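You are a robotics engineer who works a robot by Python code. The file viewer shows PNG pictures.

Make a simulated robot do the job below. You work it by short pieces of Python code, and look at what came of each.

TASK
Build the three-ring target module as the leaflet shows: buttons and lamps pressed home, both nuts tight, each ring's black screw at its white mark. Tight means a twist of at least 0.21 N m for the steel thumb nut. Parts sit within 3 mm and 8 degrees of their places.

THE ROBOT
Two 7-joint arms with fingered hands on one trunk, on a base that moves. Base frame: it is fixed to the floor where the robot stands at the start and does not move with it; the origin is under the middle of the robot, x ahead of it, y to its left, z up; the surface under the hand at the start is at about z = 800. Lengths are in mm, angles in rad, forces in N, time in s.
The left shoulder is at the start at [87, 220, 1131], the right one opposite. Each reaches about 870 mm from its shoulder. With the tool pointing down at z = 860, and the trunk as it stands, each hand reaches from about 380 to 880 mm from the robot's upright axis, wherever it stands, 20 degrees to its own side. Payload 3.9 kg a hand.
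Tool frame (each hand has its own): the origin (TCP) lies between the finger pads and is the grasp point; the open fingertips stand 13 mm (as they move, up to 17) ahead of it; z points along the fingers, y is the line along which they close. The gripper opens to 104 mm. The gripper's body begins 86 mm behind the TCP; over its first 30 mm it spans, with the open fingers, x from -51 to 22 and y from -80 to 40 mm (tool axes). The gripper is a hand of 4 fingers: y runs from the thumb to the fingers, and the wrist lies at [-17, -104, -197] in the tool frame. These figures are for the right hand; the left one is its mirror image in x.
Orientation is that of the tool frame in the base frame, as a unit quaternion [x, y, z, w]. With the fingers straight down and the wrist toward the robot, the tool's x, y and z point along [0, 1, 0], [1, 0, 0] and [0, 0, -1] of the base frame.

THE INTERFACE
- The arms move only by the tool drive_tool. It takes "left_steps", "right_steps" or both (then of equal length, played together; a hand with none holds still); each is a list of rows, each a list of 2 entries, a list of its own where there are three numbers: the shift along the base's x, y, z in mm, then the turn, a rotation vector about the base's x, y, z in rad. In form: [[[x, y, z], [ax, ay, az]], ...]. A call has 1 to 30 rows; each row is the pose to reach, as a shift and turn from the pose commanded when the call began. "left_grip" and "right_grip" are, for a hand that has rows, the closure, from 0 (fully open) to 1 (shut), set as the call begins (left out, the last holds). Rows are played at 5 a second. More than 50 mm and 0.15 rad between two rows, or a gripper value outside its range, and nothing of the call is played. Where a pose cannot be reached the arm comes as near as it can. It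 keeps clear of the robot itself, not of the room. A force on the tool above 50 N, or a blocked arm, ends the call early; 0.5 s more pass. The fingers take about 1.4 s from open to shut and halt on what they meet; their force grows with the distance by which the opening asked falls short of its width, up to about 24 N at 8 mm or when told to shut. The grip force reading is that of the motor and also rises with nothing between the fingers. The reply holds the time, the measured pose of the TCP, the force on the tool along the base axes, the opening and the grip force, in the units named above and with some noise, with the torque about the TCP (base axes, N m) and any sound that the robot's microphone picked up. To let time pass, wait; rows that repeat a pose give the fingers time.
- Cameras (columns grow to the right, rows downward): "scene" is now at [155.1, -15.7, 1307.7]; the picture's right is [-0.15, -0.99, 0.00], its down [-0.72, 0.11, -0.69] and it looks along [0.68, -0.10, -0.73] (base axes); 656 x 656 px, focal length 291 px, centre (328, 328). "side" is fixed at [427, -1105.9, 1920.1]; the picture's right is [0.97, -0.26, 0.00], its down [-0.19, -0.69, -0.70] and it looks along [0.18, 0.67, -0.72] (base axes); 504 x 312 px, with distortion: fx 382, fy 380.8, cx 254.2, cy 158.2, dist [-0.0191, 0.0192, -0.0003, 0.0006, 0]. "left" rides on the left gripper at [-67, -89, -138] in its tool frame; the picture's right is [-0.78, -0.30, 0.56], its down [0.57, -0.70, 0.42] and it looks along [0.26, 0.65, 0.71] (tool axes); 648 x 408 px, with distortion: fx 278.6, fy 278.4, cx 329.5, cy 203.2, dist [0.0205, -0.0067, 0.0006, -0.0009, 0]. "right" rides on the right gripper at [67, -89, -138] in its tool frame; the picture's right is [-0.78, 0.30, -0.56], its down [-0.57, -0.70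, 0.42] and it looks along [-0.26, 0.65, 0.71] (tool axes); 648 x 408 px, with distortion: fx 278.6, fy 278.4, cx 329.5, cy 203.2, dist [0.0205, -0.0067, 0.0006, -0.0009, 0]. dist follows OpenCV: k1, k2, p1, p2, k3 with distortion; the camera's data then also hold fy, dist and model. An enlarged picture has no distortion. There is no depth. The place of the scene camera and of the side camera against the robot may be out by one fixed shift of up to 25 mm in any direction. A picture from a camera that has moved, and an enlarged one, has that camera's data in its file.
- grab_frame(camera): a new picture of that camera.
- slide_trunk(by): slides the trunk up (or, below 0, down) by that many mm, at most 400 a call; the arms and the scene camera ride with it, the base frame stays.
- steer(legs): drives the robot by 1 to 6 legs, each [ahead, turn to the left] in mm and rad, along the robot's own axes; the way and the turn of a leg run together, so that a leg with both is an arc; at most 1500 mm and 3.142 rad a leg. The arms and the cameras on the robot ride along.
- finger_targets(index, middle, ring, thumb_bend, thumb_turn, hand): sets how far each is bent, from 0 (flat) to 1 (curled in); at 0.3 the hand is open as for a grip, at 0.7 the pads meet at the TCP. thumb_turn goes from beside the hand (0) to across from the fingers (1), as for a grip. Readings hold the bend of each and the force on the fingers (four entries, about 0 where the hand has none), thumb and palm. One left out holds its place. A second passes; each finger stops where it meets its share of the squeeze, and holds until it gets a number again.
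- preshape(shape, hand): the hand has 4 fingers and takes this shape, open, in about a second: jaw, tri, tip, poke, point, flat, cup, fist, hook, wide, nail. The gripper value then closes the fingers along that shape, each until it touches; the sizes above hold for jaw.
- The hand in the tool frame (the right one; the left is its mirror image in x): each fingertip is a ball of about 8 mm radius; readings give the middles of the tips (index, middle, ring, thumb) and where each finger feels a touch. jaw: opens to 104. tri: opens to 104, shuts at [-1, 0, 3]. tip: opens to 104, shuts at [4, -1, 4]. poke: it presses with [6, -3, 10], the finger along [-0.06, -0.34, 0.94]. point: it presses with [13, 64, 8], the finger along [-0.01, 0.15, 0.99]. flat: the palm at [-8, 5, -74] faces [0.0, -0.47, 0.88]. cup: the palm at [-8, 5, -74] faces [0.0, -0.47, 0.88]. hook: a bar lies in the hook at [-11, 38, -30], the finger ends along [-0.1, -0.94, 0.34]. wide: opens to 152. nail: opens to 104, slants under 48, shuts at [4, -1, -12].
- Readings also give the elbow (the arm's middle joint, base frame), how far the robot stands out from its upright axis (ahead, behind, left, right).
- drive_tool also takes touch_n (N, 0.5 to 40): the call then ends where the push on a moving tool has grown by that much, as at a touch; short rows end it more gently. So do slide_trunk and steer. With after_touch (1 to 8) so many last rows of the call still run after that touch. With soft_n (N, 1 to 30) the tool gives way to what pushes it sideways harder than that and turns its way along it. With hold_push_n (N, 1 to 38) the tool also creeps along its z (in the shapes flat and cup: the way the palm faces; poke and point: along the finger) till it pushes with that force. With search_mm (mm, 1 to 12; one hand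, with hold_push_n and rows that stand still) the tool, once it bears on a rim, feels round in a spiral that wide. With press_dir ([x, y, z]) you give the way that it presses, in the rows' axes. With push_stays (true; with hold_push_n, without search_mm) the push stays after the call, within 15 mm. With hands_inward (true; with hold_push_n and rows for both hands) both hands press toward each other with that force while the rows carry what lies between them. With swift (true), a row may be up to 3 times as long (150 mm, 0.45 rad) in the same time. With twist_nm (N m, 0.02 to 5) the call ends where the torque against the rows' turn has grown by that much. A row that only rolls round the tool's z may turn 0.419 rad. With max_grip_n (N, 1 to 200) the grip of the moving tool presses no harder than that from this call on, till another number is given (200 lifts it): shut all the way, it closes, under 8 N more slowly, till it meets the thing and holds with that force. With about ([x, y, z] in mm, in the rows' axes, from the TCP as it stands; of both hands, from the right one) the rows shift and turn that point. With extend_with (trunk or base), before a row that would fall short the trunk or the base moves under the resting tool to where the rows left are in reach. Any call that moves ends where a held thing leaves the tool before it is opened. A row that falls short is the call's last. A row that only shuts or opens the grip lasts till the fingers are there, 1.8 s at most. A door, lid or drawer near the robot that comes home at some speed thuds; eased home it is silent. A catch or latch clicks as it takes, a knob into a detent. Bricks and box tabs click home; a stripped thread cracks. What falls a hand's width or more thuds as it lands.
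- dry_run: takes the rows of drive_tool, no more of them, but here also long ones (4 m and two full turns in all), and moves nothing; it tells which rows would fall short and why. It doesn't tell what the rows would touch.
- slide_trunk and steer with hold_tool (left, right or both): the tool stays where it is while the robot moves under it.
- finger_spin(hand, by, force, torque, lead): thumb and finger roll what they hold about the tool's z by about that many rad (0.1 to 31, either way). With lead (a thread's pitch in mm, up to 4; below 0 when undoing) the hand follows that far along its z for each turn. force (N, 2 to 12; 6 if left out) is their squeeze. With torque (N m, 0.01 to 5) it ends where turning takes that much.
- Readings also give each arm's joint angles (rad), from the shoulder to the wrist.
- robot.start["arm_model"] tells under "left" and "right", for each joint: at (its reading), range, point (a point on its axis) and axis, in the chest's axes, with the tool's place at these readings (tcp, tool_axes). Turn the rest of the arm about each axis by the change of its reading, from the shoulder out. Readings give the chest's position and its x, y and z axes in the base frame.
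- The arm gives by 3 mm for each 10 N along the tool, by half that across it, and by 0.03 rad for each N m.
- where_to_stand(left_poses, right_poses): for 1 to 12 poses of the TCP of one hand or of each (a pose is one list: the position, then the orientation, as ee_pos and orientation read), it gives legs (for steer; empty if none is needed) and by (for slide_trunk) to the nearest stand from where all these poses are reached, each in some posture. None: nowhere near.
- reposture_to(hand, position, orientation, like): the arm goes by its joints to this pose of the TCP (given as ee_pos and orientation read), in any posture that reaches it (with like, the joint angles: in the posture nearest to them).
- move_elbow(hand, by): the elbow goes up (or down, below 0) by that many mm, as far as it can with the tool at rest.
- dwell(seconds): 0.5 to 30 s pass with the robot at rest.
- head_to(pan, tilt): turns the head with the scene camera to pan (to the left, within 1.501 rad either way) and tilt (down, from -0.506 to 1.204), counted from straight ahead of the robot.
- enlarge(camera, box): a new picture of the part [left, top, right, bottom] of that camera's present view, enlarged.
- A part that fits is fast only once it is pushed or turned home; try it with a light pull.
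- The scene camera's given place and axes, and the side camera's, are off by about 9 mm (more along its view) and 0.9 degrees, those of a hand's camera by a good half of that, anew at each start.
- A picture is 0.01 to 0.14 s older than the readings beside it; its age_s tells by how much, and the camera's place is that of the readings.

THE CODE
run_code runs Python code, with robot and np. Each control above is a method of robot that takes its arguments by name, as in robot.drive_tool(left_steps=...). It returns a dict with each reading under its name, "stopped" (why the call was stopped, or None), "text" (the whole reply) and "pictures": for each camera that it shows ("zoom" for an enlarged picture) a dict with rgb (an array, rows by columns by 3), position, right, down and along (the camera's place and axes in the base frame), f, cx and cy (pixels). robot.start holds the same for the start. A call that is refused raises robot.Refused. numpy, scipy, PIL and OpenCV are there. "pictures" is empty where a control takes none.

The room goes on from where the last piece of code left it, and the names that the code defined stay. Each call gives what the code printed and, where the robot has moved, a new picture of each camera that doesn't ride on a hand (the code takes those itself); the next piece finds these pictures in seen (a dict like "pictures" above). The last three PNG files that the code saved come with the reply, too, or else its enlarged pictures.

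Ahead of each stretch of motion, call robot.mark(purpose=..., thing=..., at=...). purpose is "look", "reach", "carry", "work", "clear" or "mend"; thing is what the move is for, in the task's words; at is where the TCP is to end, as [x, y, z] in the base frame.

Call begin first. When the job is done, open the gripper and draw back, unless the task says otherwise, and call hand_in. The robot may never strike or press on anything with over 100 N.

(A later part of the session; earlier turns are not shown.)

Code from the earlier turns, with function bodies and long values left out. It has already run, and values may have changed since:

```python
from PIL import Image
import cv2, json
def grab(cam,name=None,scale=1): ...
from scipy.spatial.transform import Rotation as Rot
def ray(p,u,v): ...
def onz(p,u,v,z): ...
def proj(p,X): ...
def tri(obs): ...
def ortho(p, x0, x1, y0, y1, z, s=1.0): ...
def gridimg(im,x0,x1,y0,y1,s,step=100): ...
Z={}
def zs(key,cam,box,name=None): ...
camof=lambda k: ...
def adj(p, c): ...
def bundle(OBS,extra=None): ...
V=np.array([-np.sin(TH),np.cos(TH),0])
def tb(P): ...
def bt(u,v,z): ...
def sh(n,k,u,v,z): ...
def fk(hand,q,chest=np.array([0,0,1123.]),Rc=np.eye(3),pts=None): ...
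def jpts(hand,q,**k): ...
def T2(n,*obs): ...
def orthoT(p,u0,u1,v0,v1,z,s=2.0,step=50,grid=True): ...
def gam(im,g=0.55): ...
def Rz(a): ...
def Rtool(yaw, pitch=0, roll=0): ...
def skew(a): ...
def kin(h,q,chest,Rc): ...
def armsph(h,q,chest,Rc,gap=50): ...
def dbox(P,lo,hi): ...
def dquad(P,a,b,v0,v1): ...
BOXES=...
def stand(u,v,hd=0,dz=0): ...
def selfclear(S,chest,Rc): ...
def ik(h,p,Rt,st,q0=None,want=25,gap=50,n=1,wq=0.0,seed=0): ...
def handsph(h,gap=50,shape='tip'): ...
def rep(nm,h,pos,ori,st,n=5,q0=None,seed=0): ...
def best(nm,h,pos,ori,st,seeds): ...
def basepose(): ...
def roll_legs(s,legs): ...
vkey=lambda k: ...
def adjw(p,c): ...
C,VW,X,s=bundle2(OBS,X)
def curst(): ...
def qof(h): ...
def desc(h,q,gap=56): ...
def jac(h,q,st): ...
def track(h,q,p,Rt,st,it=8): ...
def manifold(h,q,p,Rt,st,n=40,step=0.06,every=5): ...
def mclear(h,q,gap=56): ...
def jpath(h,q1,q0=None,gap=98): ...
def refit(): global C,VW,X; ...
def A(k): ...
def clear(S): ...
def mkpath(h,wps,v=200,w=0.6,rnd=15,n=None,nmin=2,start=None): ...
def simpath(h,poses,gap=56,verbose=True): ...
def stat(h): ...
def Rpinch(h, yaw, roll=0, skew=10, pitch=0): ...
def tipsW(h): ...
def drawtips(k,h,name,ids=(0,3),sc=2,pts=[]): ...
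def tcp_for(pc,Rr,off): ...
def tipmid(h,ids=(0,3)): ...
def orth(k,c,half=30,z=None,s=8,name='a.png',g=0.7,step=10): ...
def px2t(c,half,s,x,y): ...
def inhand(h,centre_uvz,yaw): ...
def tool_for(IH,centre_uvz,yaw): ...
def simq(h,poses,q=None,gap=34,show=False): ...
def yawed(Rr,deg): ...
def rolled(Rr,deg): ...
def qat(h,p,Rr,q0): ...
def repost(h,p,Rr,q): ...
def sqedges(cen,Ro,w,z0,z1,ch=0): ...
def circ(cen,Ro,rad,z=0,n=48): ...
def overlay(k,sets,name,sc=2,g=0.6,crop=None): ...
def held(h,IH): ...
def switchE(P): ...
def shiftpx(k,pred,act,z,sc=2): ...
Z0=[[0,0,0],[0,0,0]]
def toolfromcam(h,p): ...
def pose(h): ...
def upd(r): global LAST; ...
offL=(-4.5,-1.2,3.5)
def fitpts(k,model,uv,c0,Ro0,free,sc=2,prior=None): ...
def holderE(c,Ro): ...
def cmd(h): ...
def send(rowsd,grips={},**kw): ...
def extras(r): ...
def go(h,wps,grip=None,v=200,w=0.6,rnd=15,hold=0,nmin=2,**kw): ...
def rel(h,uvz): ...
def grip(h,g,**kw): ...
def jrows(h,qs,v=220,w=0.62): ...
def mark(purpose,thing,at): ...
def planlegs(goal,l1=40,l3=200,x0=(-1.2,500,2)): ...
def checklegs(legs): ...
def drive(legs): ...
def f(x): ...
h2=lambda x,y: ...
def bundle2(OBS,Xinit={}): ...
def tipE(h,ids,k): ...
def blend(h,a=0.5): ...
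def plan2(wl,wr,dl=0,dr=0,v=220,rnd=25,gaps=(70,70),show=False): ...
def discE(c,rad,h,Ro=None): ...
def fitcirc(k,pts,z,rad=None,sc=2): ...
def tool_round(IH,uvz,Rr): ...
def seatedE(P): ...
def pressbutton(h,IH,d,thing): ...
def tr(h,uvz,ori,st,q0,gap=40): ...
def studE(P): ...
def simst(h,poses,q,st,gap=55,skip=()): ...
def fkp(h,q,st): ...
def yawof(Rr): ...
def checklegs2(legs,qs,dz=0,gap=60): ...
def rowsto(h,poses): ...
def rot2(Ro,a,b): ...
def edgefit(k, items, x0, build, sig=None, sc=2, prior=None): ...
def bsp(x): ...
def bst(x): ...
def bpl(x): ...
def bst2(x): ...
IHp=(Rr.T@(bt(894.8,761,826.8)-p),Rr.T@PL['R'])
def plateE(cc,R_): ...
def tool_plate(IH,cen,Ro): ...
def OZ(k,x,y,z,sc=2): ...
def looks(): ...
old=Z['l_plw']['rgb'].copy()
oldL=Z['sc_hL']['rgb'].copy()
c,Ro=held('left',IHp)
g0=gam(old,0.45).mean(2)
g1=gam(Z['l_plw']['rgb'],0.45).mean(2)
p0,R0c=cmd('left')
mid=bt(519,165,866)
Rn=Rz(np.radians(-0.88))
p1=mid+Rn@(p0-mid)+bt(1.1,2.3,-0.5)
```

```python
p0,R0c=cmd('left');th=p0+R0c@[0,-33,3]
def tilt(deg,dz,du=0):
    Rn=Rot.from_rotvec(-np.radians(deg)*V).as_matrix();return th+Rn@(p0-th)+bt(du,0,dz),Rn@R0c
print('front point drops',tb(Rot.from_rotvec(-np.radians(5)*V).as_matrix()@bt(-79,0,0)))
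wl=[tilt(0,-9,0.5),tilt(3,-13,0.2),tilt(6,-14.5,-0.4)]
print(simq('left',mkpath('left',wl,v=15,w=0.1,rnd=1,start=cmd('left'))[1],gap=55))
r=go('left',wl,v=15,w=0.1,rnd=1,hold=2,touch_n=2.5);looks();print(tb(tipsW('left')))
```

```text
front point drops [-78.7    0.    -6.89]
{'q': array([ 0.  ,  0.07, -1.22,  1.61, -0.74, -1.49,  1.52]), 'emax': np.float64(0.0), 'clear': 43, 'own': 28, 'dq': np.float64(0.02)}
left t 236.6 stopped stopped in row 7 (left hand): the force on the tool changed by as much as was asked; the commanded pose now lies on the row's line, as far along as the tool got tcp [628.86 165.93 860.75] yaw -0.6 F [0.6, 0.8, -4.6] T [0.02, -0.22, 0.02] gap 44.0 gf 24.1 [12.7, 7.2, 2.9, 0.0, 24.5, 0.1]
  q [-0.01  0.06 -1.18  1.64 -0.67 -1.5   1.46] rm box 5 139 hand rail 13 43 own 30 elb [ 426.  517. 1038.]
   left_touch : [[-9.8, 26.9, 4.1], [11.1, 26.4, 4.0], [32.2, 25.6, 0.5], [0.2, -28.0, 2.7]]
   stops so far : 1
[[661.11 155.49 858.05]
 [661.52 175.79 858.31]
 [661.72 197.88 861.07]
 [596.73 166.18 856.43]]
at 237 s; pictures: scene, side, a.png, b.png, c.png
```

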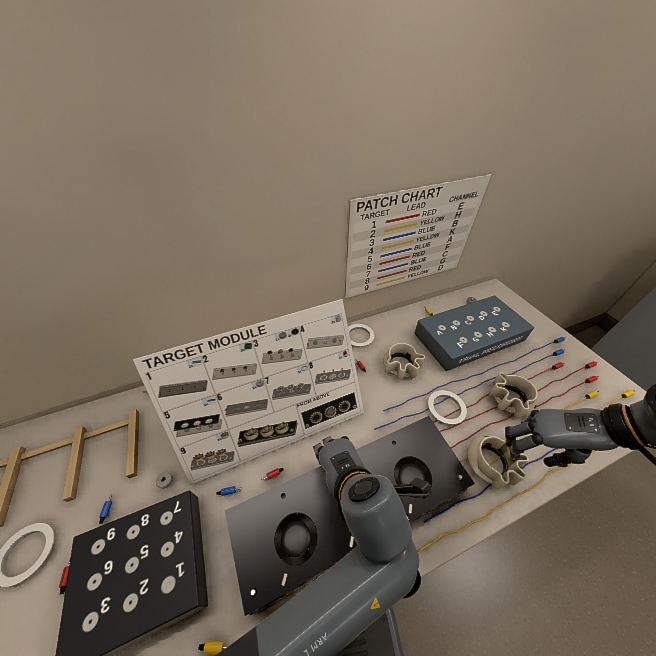

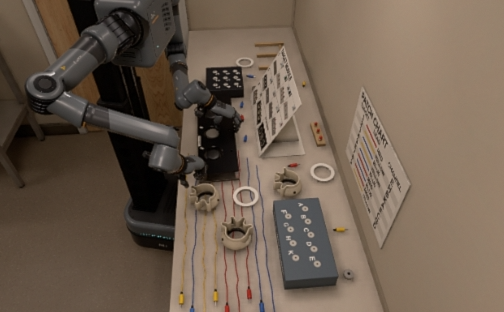

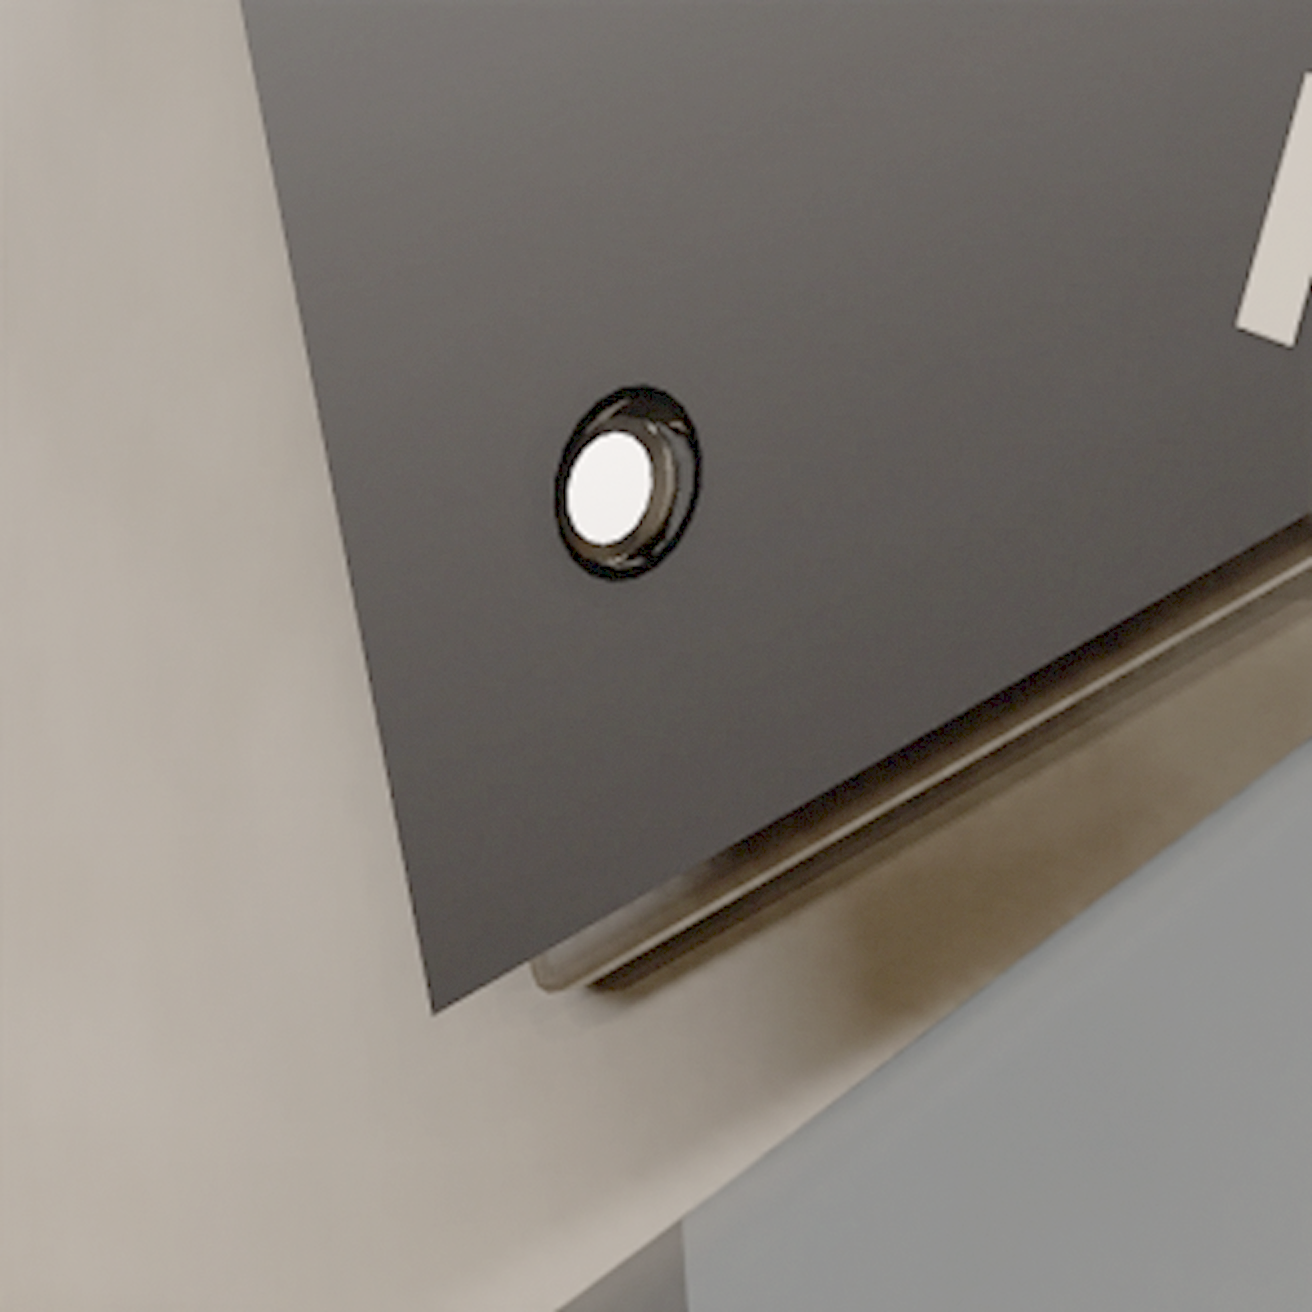

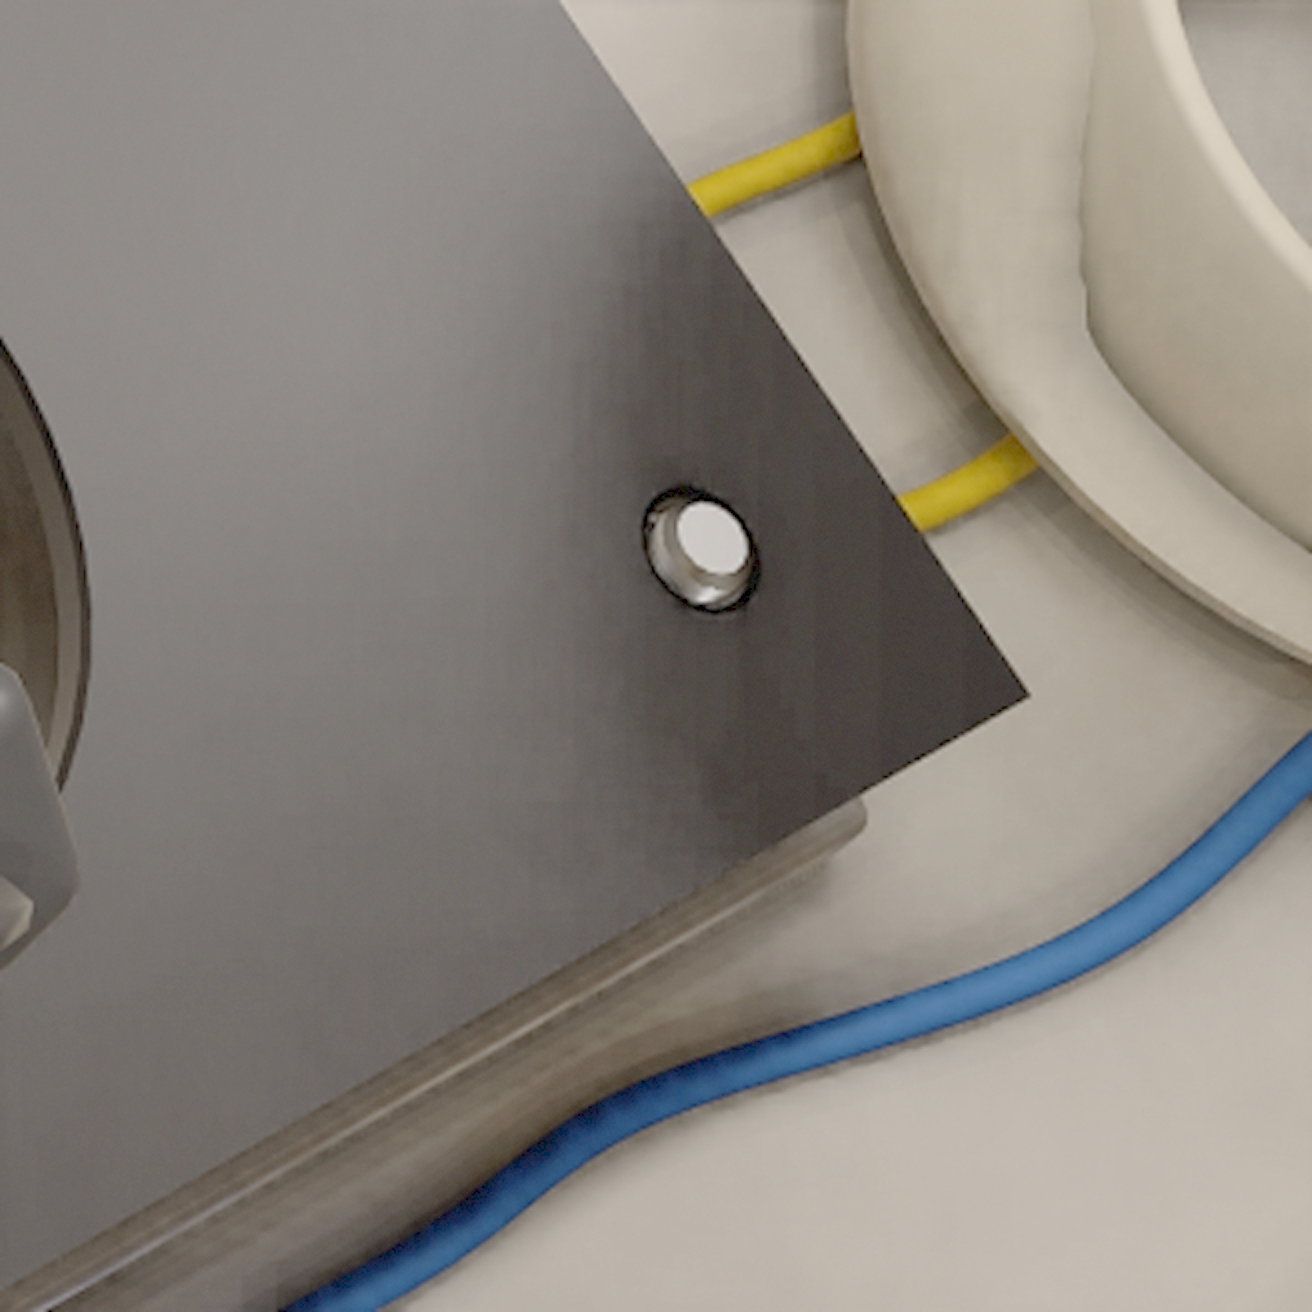

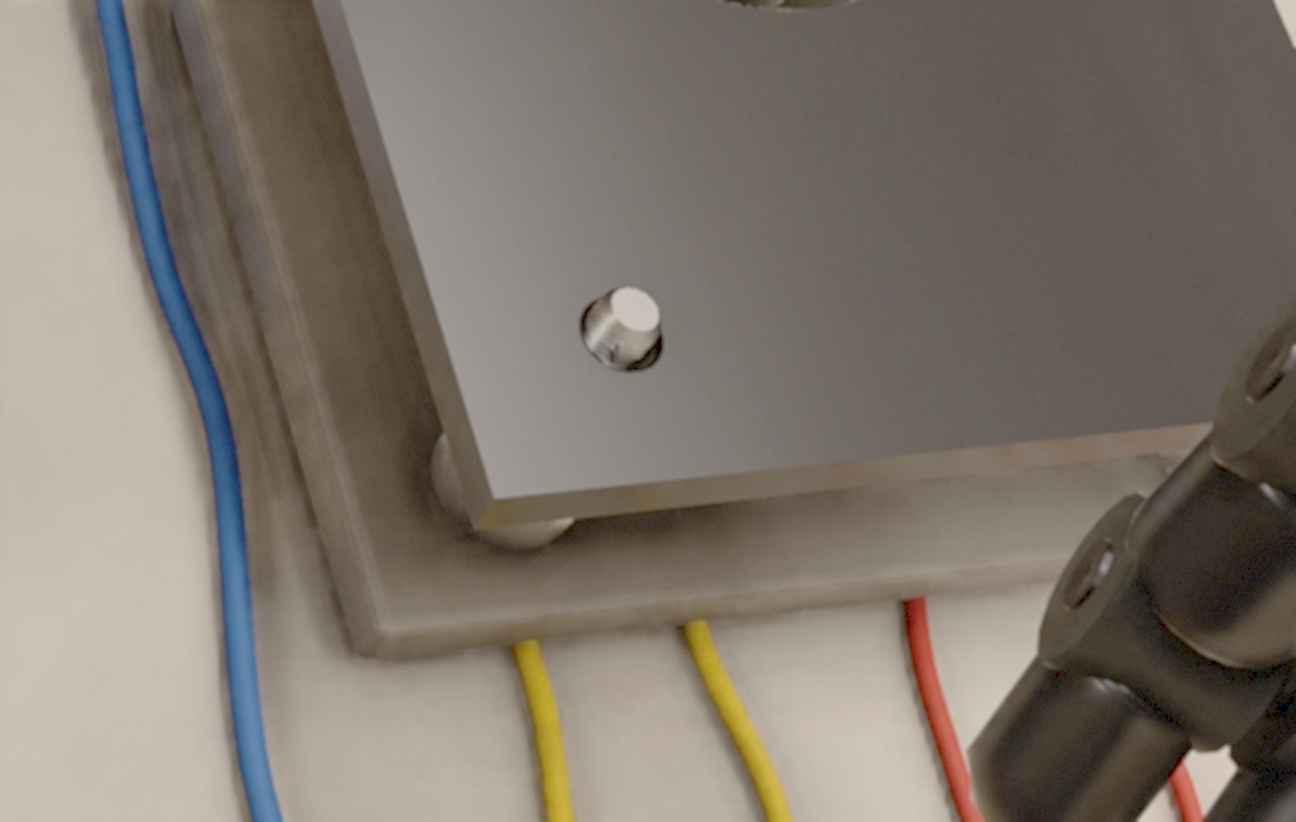

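```python
zs('l_th','left',[370,250,490,370]);overlay('l_th',[discE(bt(564,167,846),27,8),tipE('left',(3,),'l_th')],'a.png',g=0.45)
zs('sd_pl','side',[180,95,260,190],'b.png')
grab('right','c.png',2)
print(OZ('r_hR',621,329,852),OZ('r_hR',621,329,850),OZ('r_hR',635,309,856))
```

```text
[522.6  -44.93 852.  ] [523.91 -43.76 850.  ] [522.79 -44.51 856.  ]
at 237 s; pictures: a.png, b.png, c.png
```

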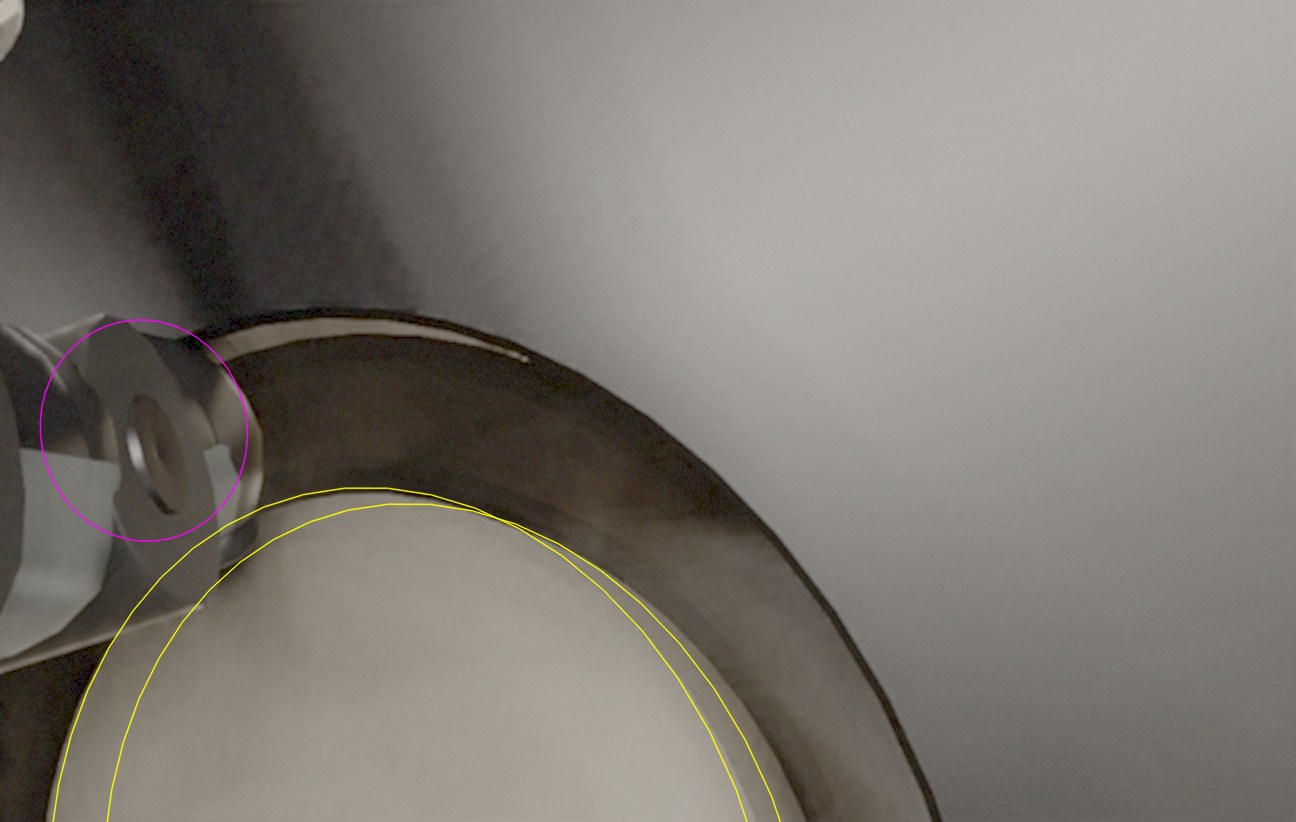

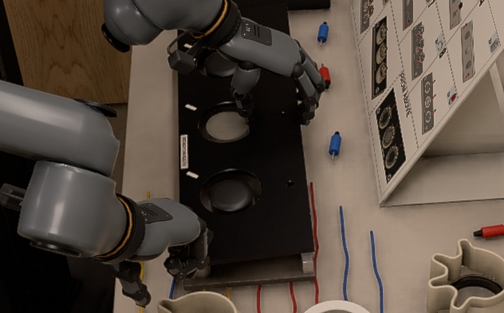

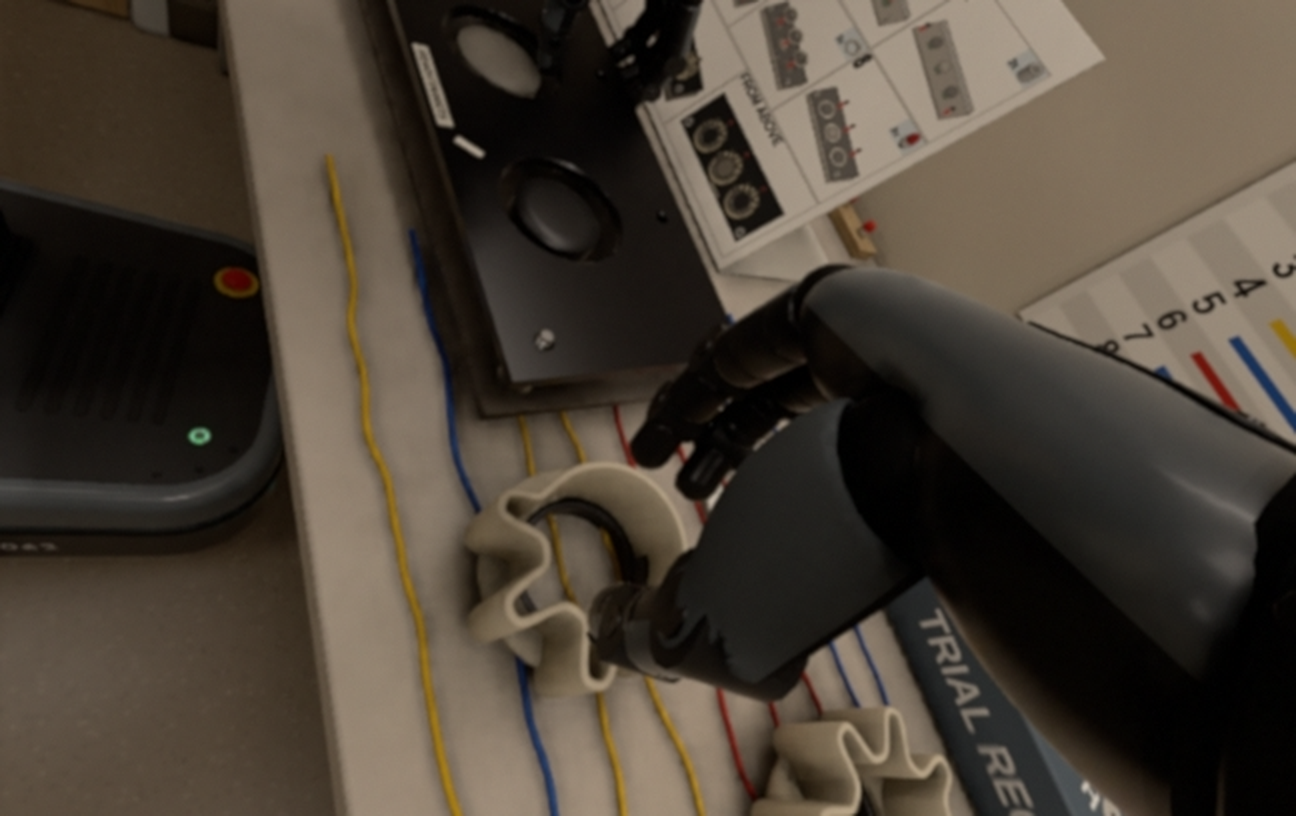

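```python
mark('clear','top plate',rel('left',(0,0,1)))
r=send({'left':[Z0,[[0,0,1],[0,0,0]],[[0,0,1.5],[0,0,0]]]},{'left':0.41})
looks();zs('sd_pl','side',[180,95,260,190],'a.png')
```

```text
left t 238.5 stopped None tcp [628.08 165.66 863.77] yaw -0.6 F [2.0, -1.1, 4.4] T [0.04, 0.12, 0.02] gap 66.4 gf 0.1 [0.1, 0.0, 0.0, 0.1, 4.3, 0.0]
  q [-0.01  0.06 -1.18  1.64 -0.67 -1.5   1.46] rm box 5 140 hand rail 13 45 own 29 elb [ 425.  516. 1038.]
  off cmd [-0.77 -0.27  1.52] [-0.09 -0.16 -0.02]
   left_touch : [None, None, None, [2.7, -47.5, 11.2]]
   stops so far : 1
at 239 s; pictures: scene, side, b.png, c.png, a.png
```

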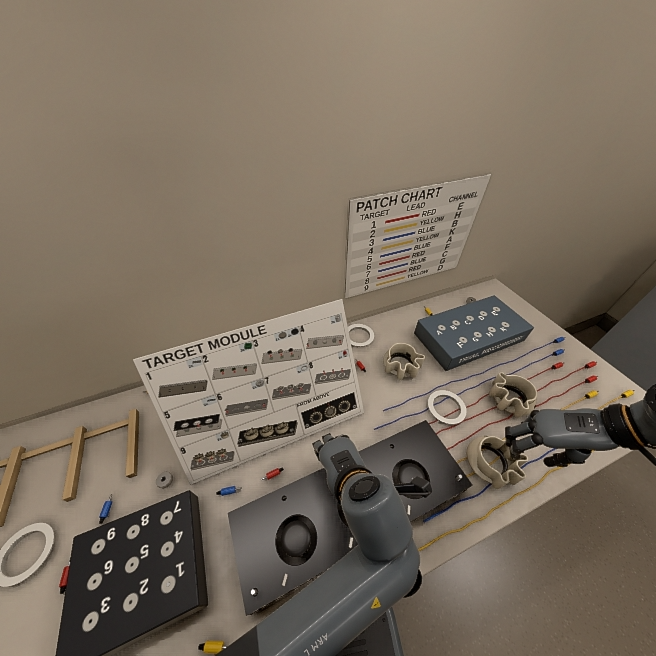

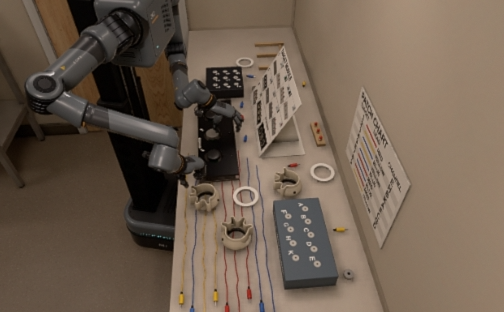

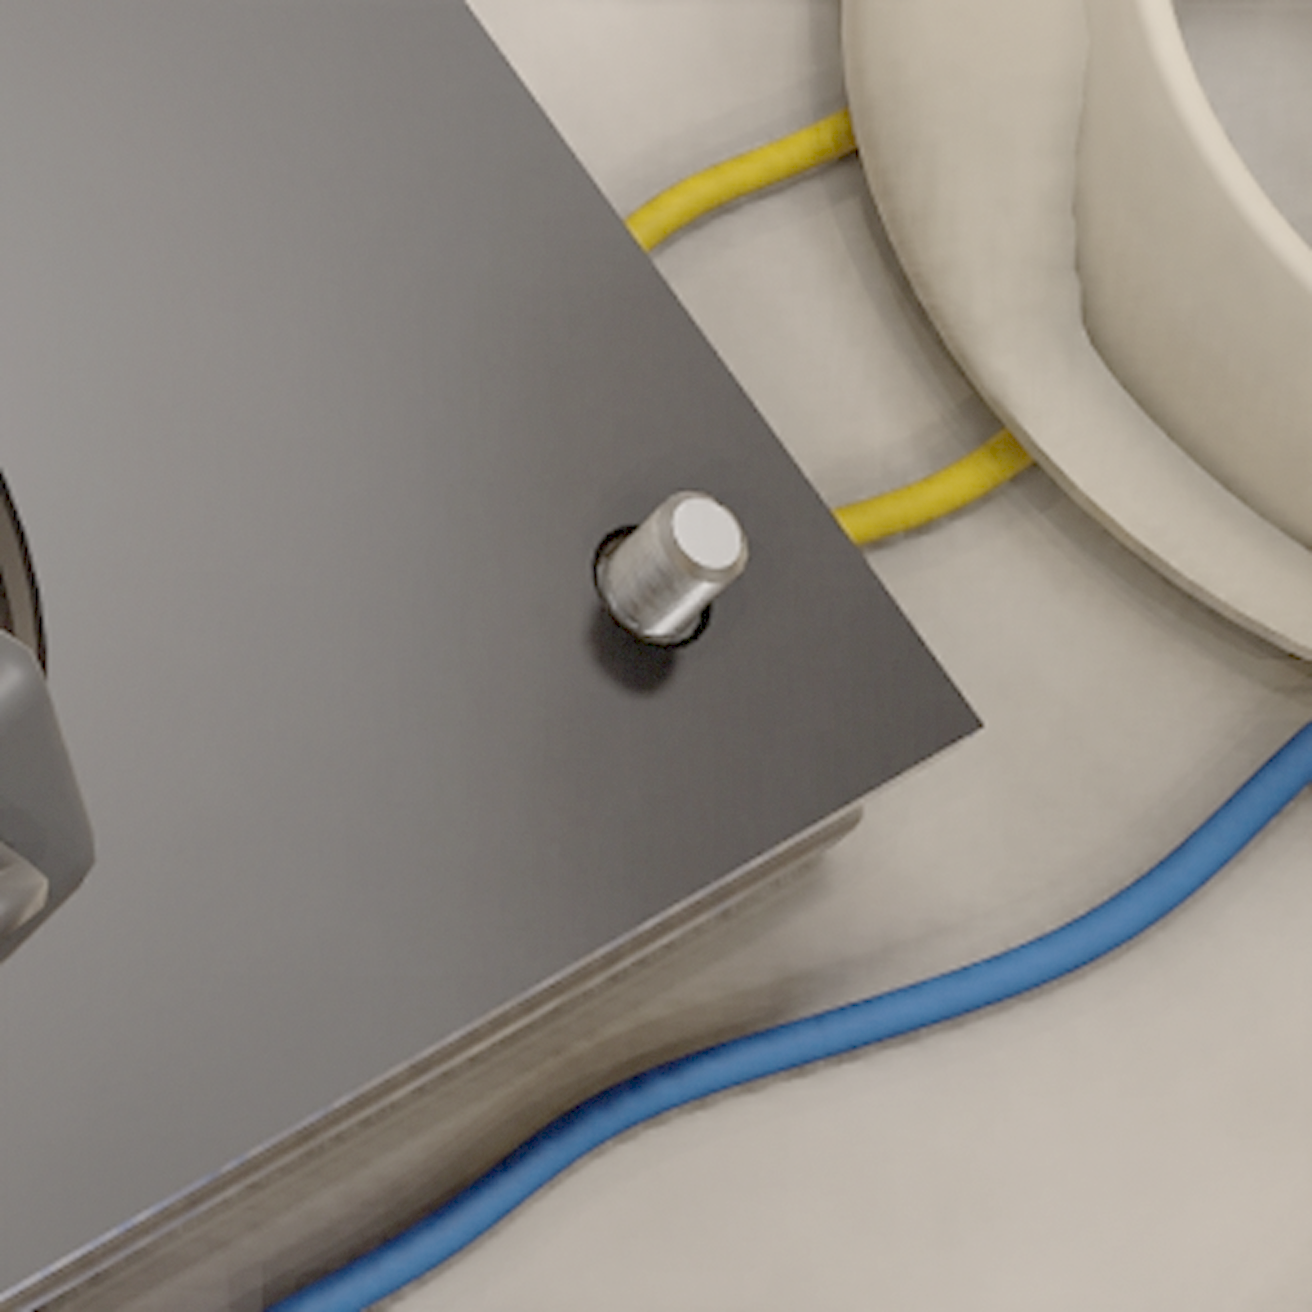

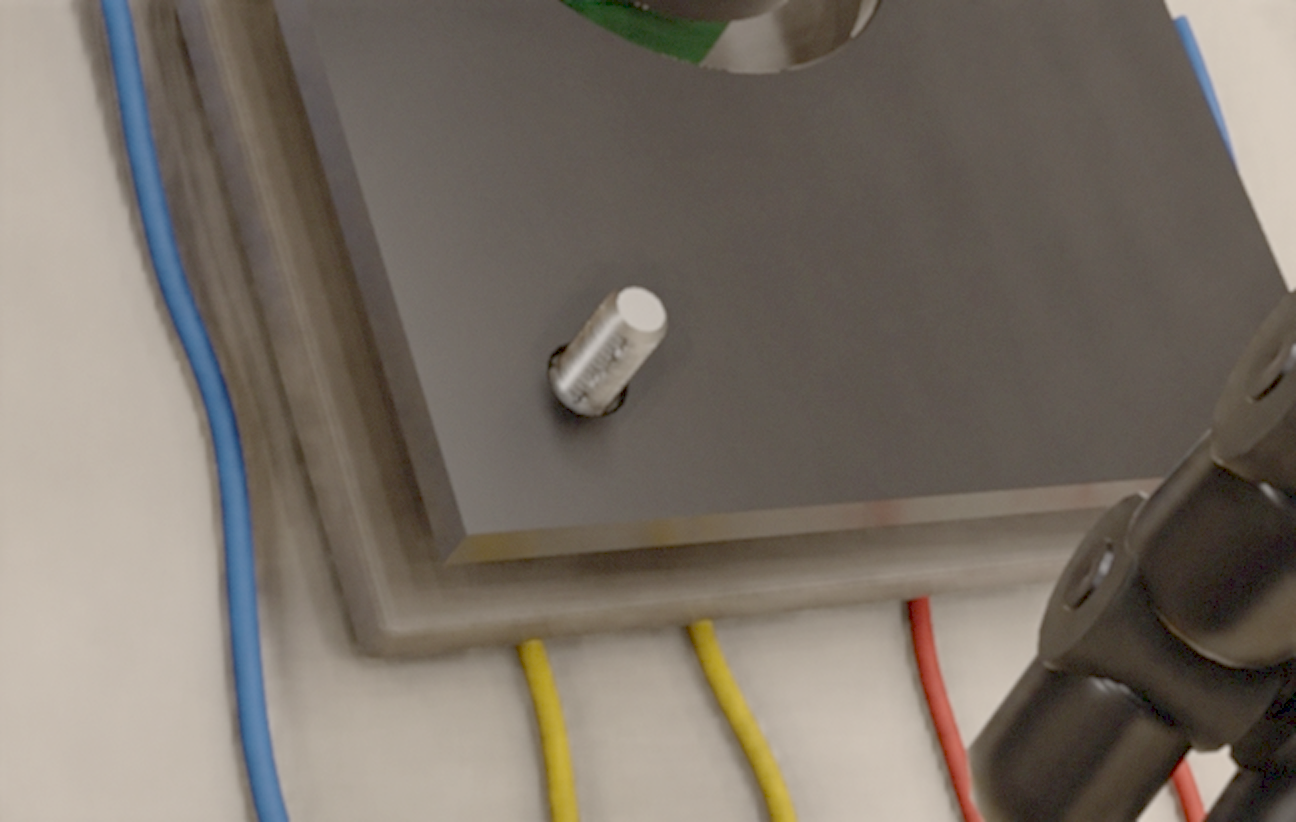

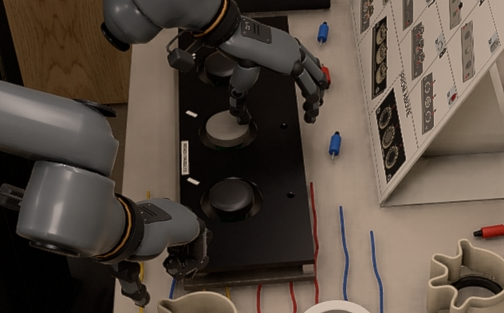

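```python
zs('sc_nL','scene',[130,440,210,520]);
overlay('sc_nL',[discE(bt(778,518,816),16,8),[np.array([bt(718,455,857),bt(718,653,857)]),np.array([bt(744,468,805),bt(897,468,1065)])]],'a.png',g=0.6)
zs('sc_nLz','scene',[149,465,179,495]);overlay('sc_nLz',[],'b.png')
zs('sd_nR','side',[335,262,365,286]);overlay('sd_nR',[],'c.png')
print([k for k in Z])
print([k for k in X if 'nut' in k.lower()],{k:tb(X[k]) for k in X if 'nut' in k.lower()})
```

```text
['sc_L', 'sc_M', 'sc_R', 'l_1', 'r_1', 'l_2', 'sd_1', 'sd_2', 'r_2', 'sd_3', 'sd_4', 'sd_5', 'sd_6', 'sd_7', 'sd_8', 'sc_P', 'sc_P2', 'sc_B', 'sc_U', 'sd_R', 'sd_H', 'sc_HL', 'sc_HR', 'sd_HR', 'sc_W', 'sd_W', 'sc_Rec', 'sd_H2', 'sc_HL2', 'sc_HR2', 'sc_A1', 'r_A1', 'r_A2', 'l_A1', 'sc_A2', 'sc_A3', 'sc_A4', 'l_B1', 'l_B2', 'l_B3', 'l_C1', 'l_C2', 'sd_C', 'l_C3', 'sc_C', 'sd_C2', 'l_C4', 'l_C5', 'l_C6', 'l_C7', 'l_D1', 'sc_D1', 'l_D2', 'l_D3', 'l_D4', 'sc_E1', 'l_F1', 'sd_F1', 'l_F2', 'l_F3', 'sd_F3', 'l_G1', 'r_G1', 'sd_G1', 'l_G2', 'sd_G2', 'l_G3', 'l_G4', 'sc_E2', 'sc_cab', 'sc_B1', 'r_B1', 'sc_B2', 'sc_B3', 'r_B2', 'l_B4', 'r_H1', 'r_H2', 'r_H3', 'sc_H3', 'r_H4', 'r_H5', 'sc_bk', 'r_I1', 'l_I1', 'r_I2', 'l_I2', 'l_J1', 'l_J2', 'sd_J2', 'l_J3', 'l_K1', 'sc_K1', 'l_K2', 'r_L1', 'r_L2', 'r_L3', 'r_M1', 'r_M2', 'r_N1', 'r_N2', 'l_st1', 'r_sp2', 'sc_st1', 'sc_r1b', 'sc_r2b', 'sc_r3b', 'sc_wFb', 'sc_stRb', 'sc_plM', 'r_st2', 'l_pl', 'sc_st2', 'r_st2z', 'l_plw', 'sc_hL', 'sc_hR', 'r_hR', 'l_th', 'sd_pl', 'sc_nL', 'sc_nLz', 'sd_nR']
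['nutL'] {'nutL': array([778.15, 517.92, 816.39])}
at 239 s; pictures: a.png, b.png, c.png
```

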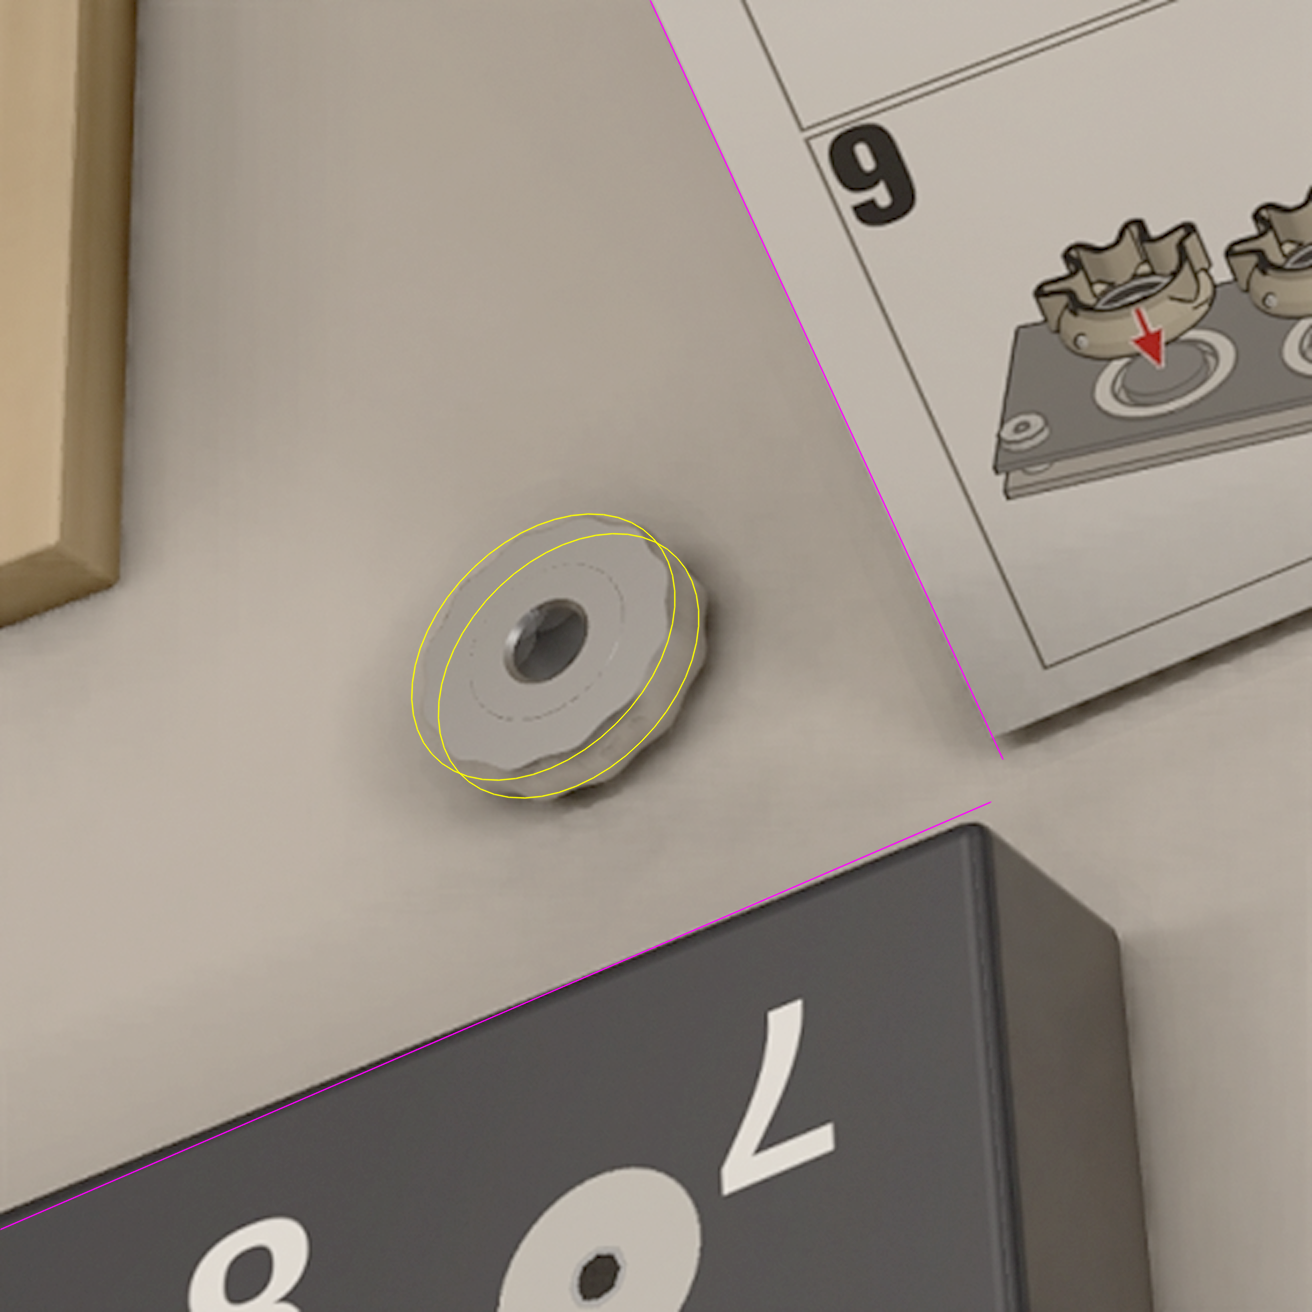

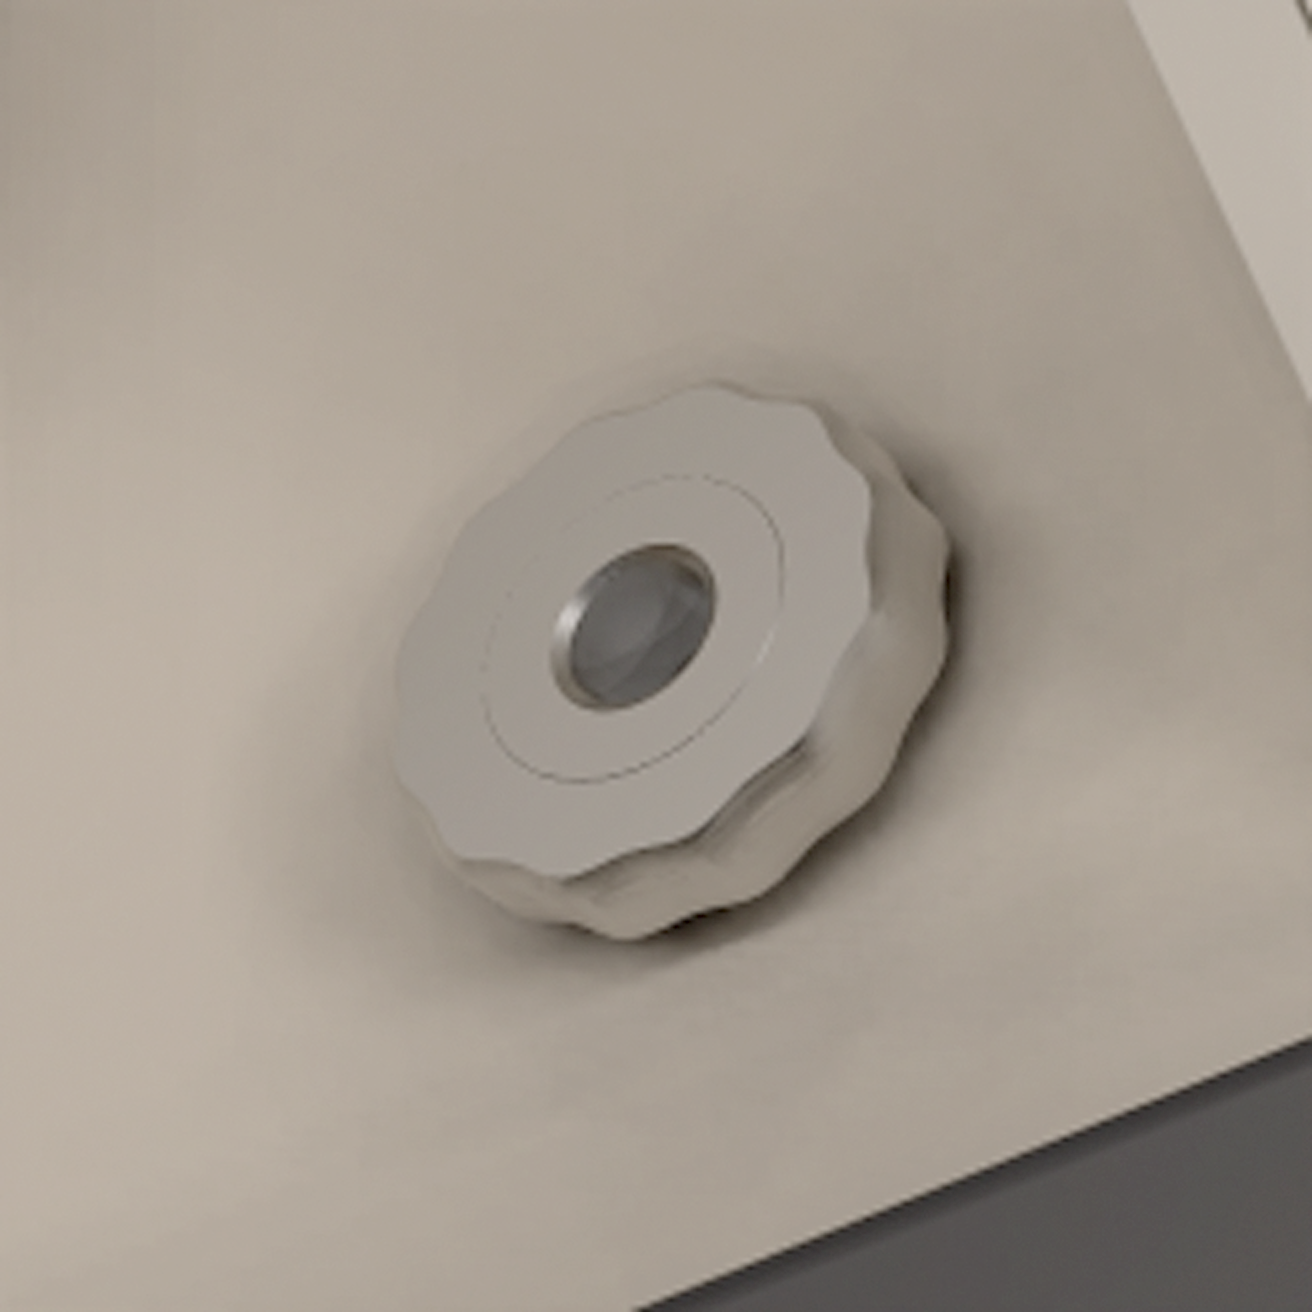

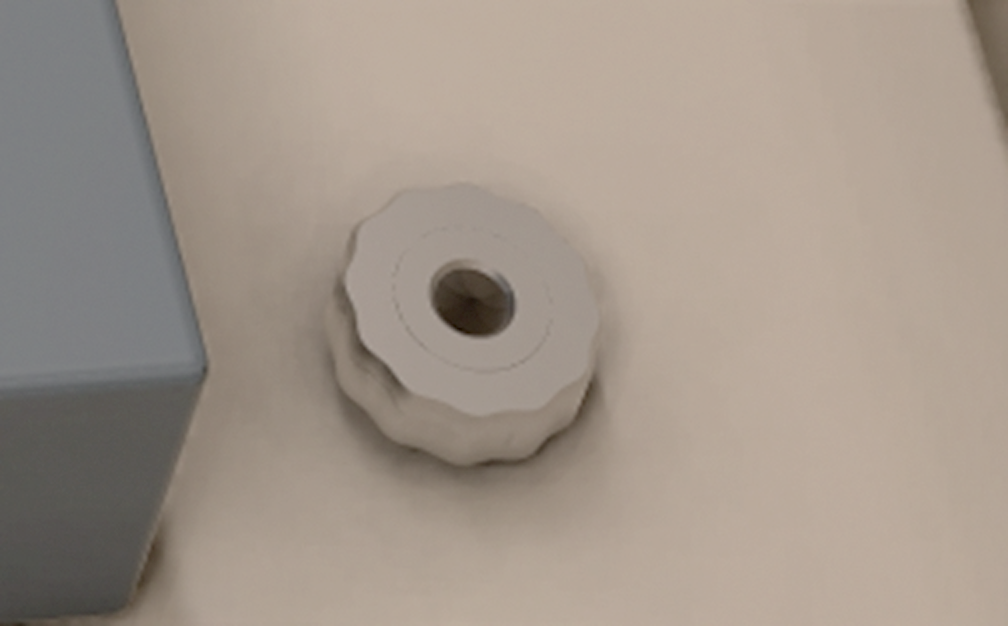

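```python
nL=bt(778,518,816);print(OZ('sc_nL',546,640,816),OZ('sc_nL',975,822,857),OZ('sc_nL',0,1210,857))
for yaw in range(-140,50,10):
    Rr=Rpinch('left',yaw);p=tcp_for(np.r_[nL[:2],811.5],Rr,offL)
    H=handsph('left',42);H[:,:3]=H[:,:3]@Rr.T+p;D=clear(H)
    print(yaw,{k:(round(D[k].min()),int(D[k].argmin())) for k in('leaf','box')})
print(offL)
```

```text
[778.42 517.74 816.  ] [716.43 456.95 857.  ] [720.04 562.73 857.  ]
-140 {'leaf': (-5, 15), 'box': (14, 12)}
-130 {'leaf': (-2, 4), 'box': (19, 12)}
-120 {'leaf': (0, 14), 'box': (26, 12)}
-110 {'leaf': (-1, 12), 'box': (33, 12)}
-100 {'leaf': (-8, 12), 'box': (41, 12)}
-90 {'leaf': (-10, 12), 'box': (42, 9)}
-80 {'leaf': (-5, 12), 'box': (35, 9)}
-70 {'leaf': (-2, 11), 'box': (27, 9)}
-60 {'leaf': (0, 11), 'box': (21, 9)}
-50 {'leaf': (5, 11), 'box': (15, 9)}
-40 {'leaf': (11, 11), 'box': (10, 9)}
-30 {'leaf': (17, 11), 'box': (6, 9)}
-20 {'leaf': (24, 11), 'box': (3, 9)}
-10 {'leaf': (29, 5), 'box': (2, 9)}
0 {'leaf': (32, 5), 'box': (2, 9)}
10 {'leaf': (30, 10), 'box': (3, 9)}
20 {'leaf': (25, 10), 'box': (5, 9)}
30 {'leaf': (19, 10), 'box': (9, 9)}
40 {'leaf': (14, 10), 'box': (14, 9)}
(-4.5, -1.2, 3.5)
at 239 s; pictures: none, as the robot has not moved
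```

```python
del BOXES['plate'];BOXES['top']=((498,-64,700),(655,399,840));BOXES['batt']=((800,525,700),(990,990,819))
RN=Rpinch('left',-42);pN=tcp_for(np.r_[nL[:2],811.8],RN,offL)
p0=cmd('left')[0]
wl=[(p0+[0,0,30],None),(bt(660,330,915),Rtool(-20)),(pN+bt(-30,15,105),RN)]
wr=[(bt(530,-255,950),Rtool(30))]
out,dm,res=plan2(wl,wr,gaps=(100,40),rnd=15,v=220)
q=res['left']['q'];st=curst()
_,ps=mkpath('left',[(pN+[0,0,45],RN),(pN,RN)],start=wl[-1]);o=simst('left',ps,q,st,42);print(o)
for yw in (-70,-90,-110):
    Rg=Rpinch('left',yw)
    _,ps=mkpath('left',[(pN+[0,0,45],RN),(bt(725,500,905),None),(bt(600,150,905),Rg),(bt(522,-45,890),Rg),(bt(522,-45,850),Rg)],start=(pN,RN));o2=simst('left',ps,o['q'],st,32);print(yw,o2)
```

```text
rows 13 arms apart 190
left {'q': array([-0.5 ,  1.41, -0.37,  2.26,  0.32, -0.5 ,  0.84]), 'emax': np.float64(0.0), 'clear': 14, 'own': 6, 'dq': np.float64(0.16)}
right {'q': array([-0.6 ,  1.42,  0.21,  1.77,  2.03, -0.85, -1.13]), 'emax': np.float64(0.0), 'clear': 72, 'own': 260, 'dq': np.float64(0.08)}
{'q': array([-0.21,  1.1 , -0.66,  1.9 ,  0.26, -0.46,  0.7 ]), 'emax': 0.0, 'clear': (8, 'leaf', 27), 'own': 182, 'dq': 0.11, 'marg': 0.29}
-70 {'q': array([ 0.38, -0.26, -1.41,  1.19, -0.16, -1.02,  0.87]), 'emax': 0.0, 'clear': (5, 'leaf', 28), 'own': -26, 'dq': 0.16, 'marg': 0.14}
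-90 {'q': array([ 0.52, -0.18, -1.42,  1.26,  0.17, -0.9 ,  0.51]), 'emax': 0.0, 'clear': (5, 'leaf', 28), 'own': 6, 'dq': 0.15, 'marg': 0.16}
-110 {'q': array([ 0.69, -0.13, -1.45,  1.27,  0.58, -0.8 ,  0.12]), 'emax': 0.0, 'clear': (5, 'leaf', 28), 'own': 40, 'dq': 0.15, 'marg': 0.16}
at 239 s; pictures: none, as the robot has not moved
```

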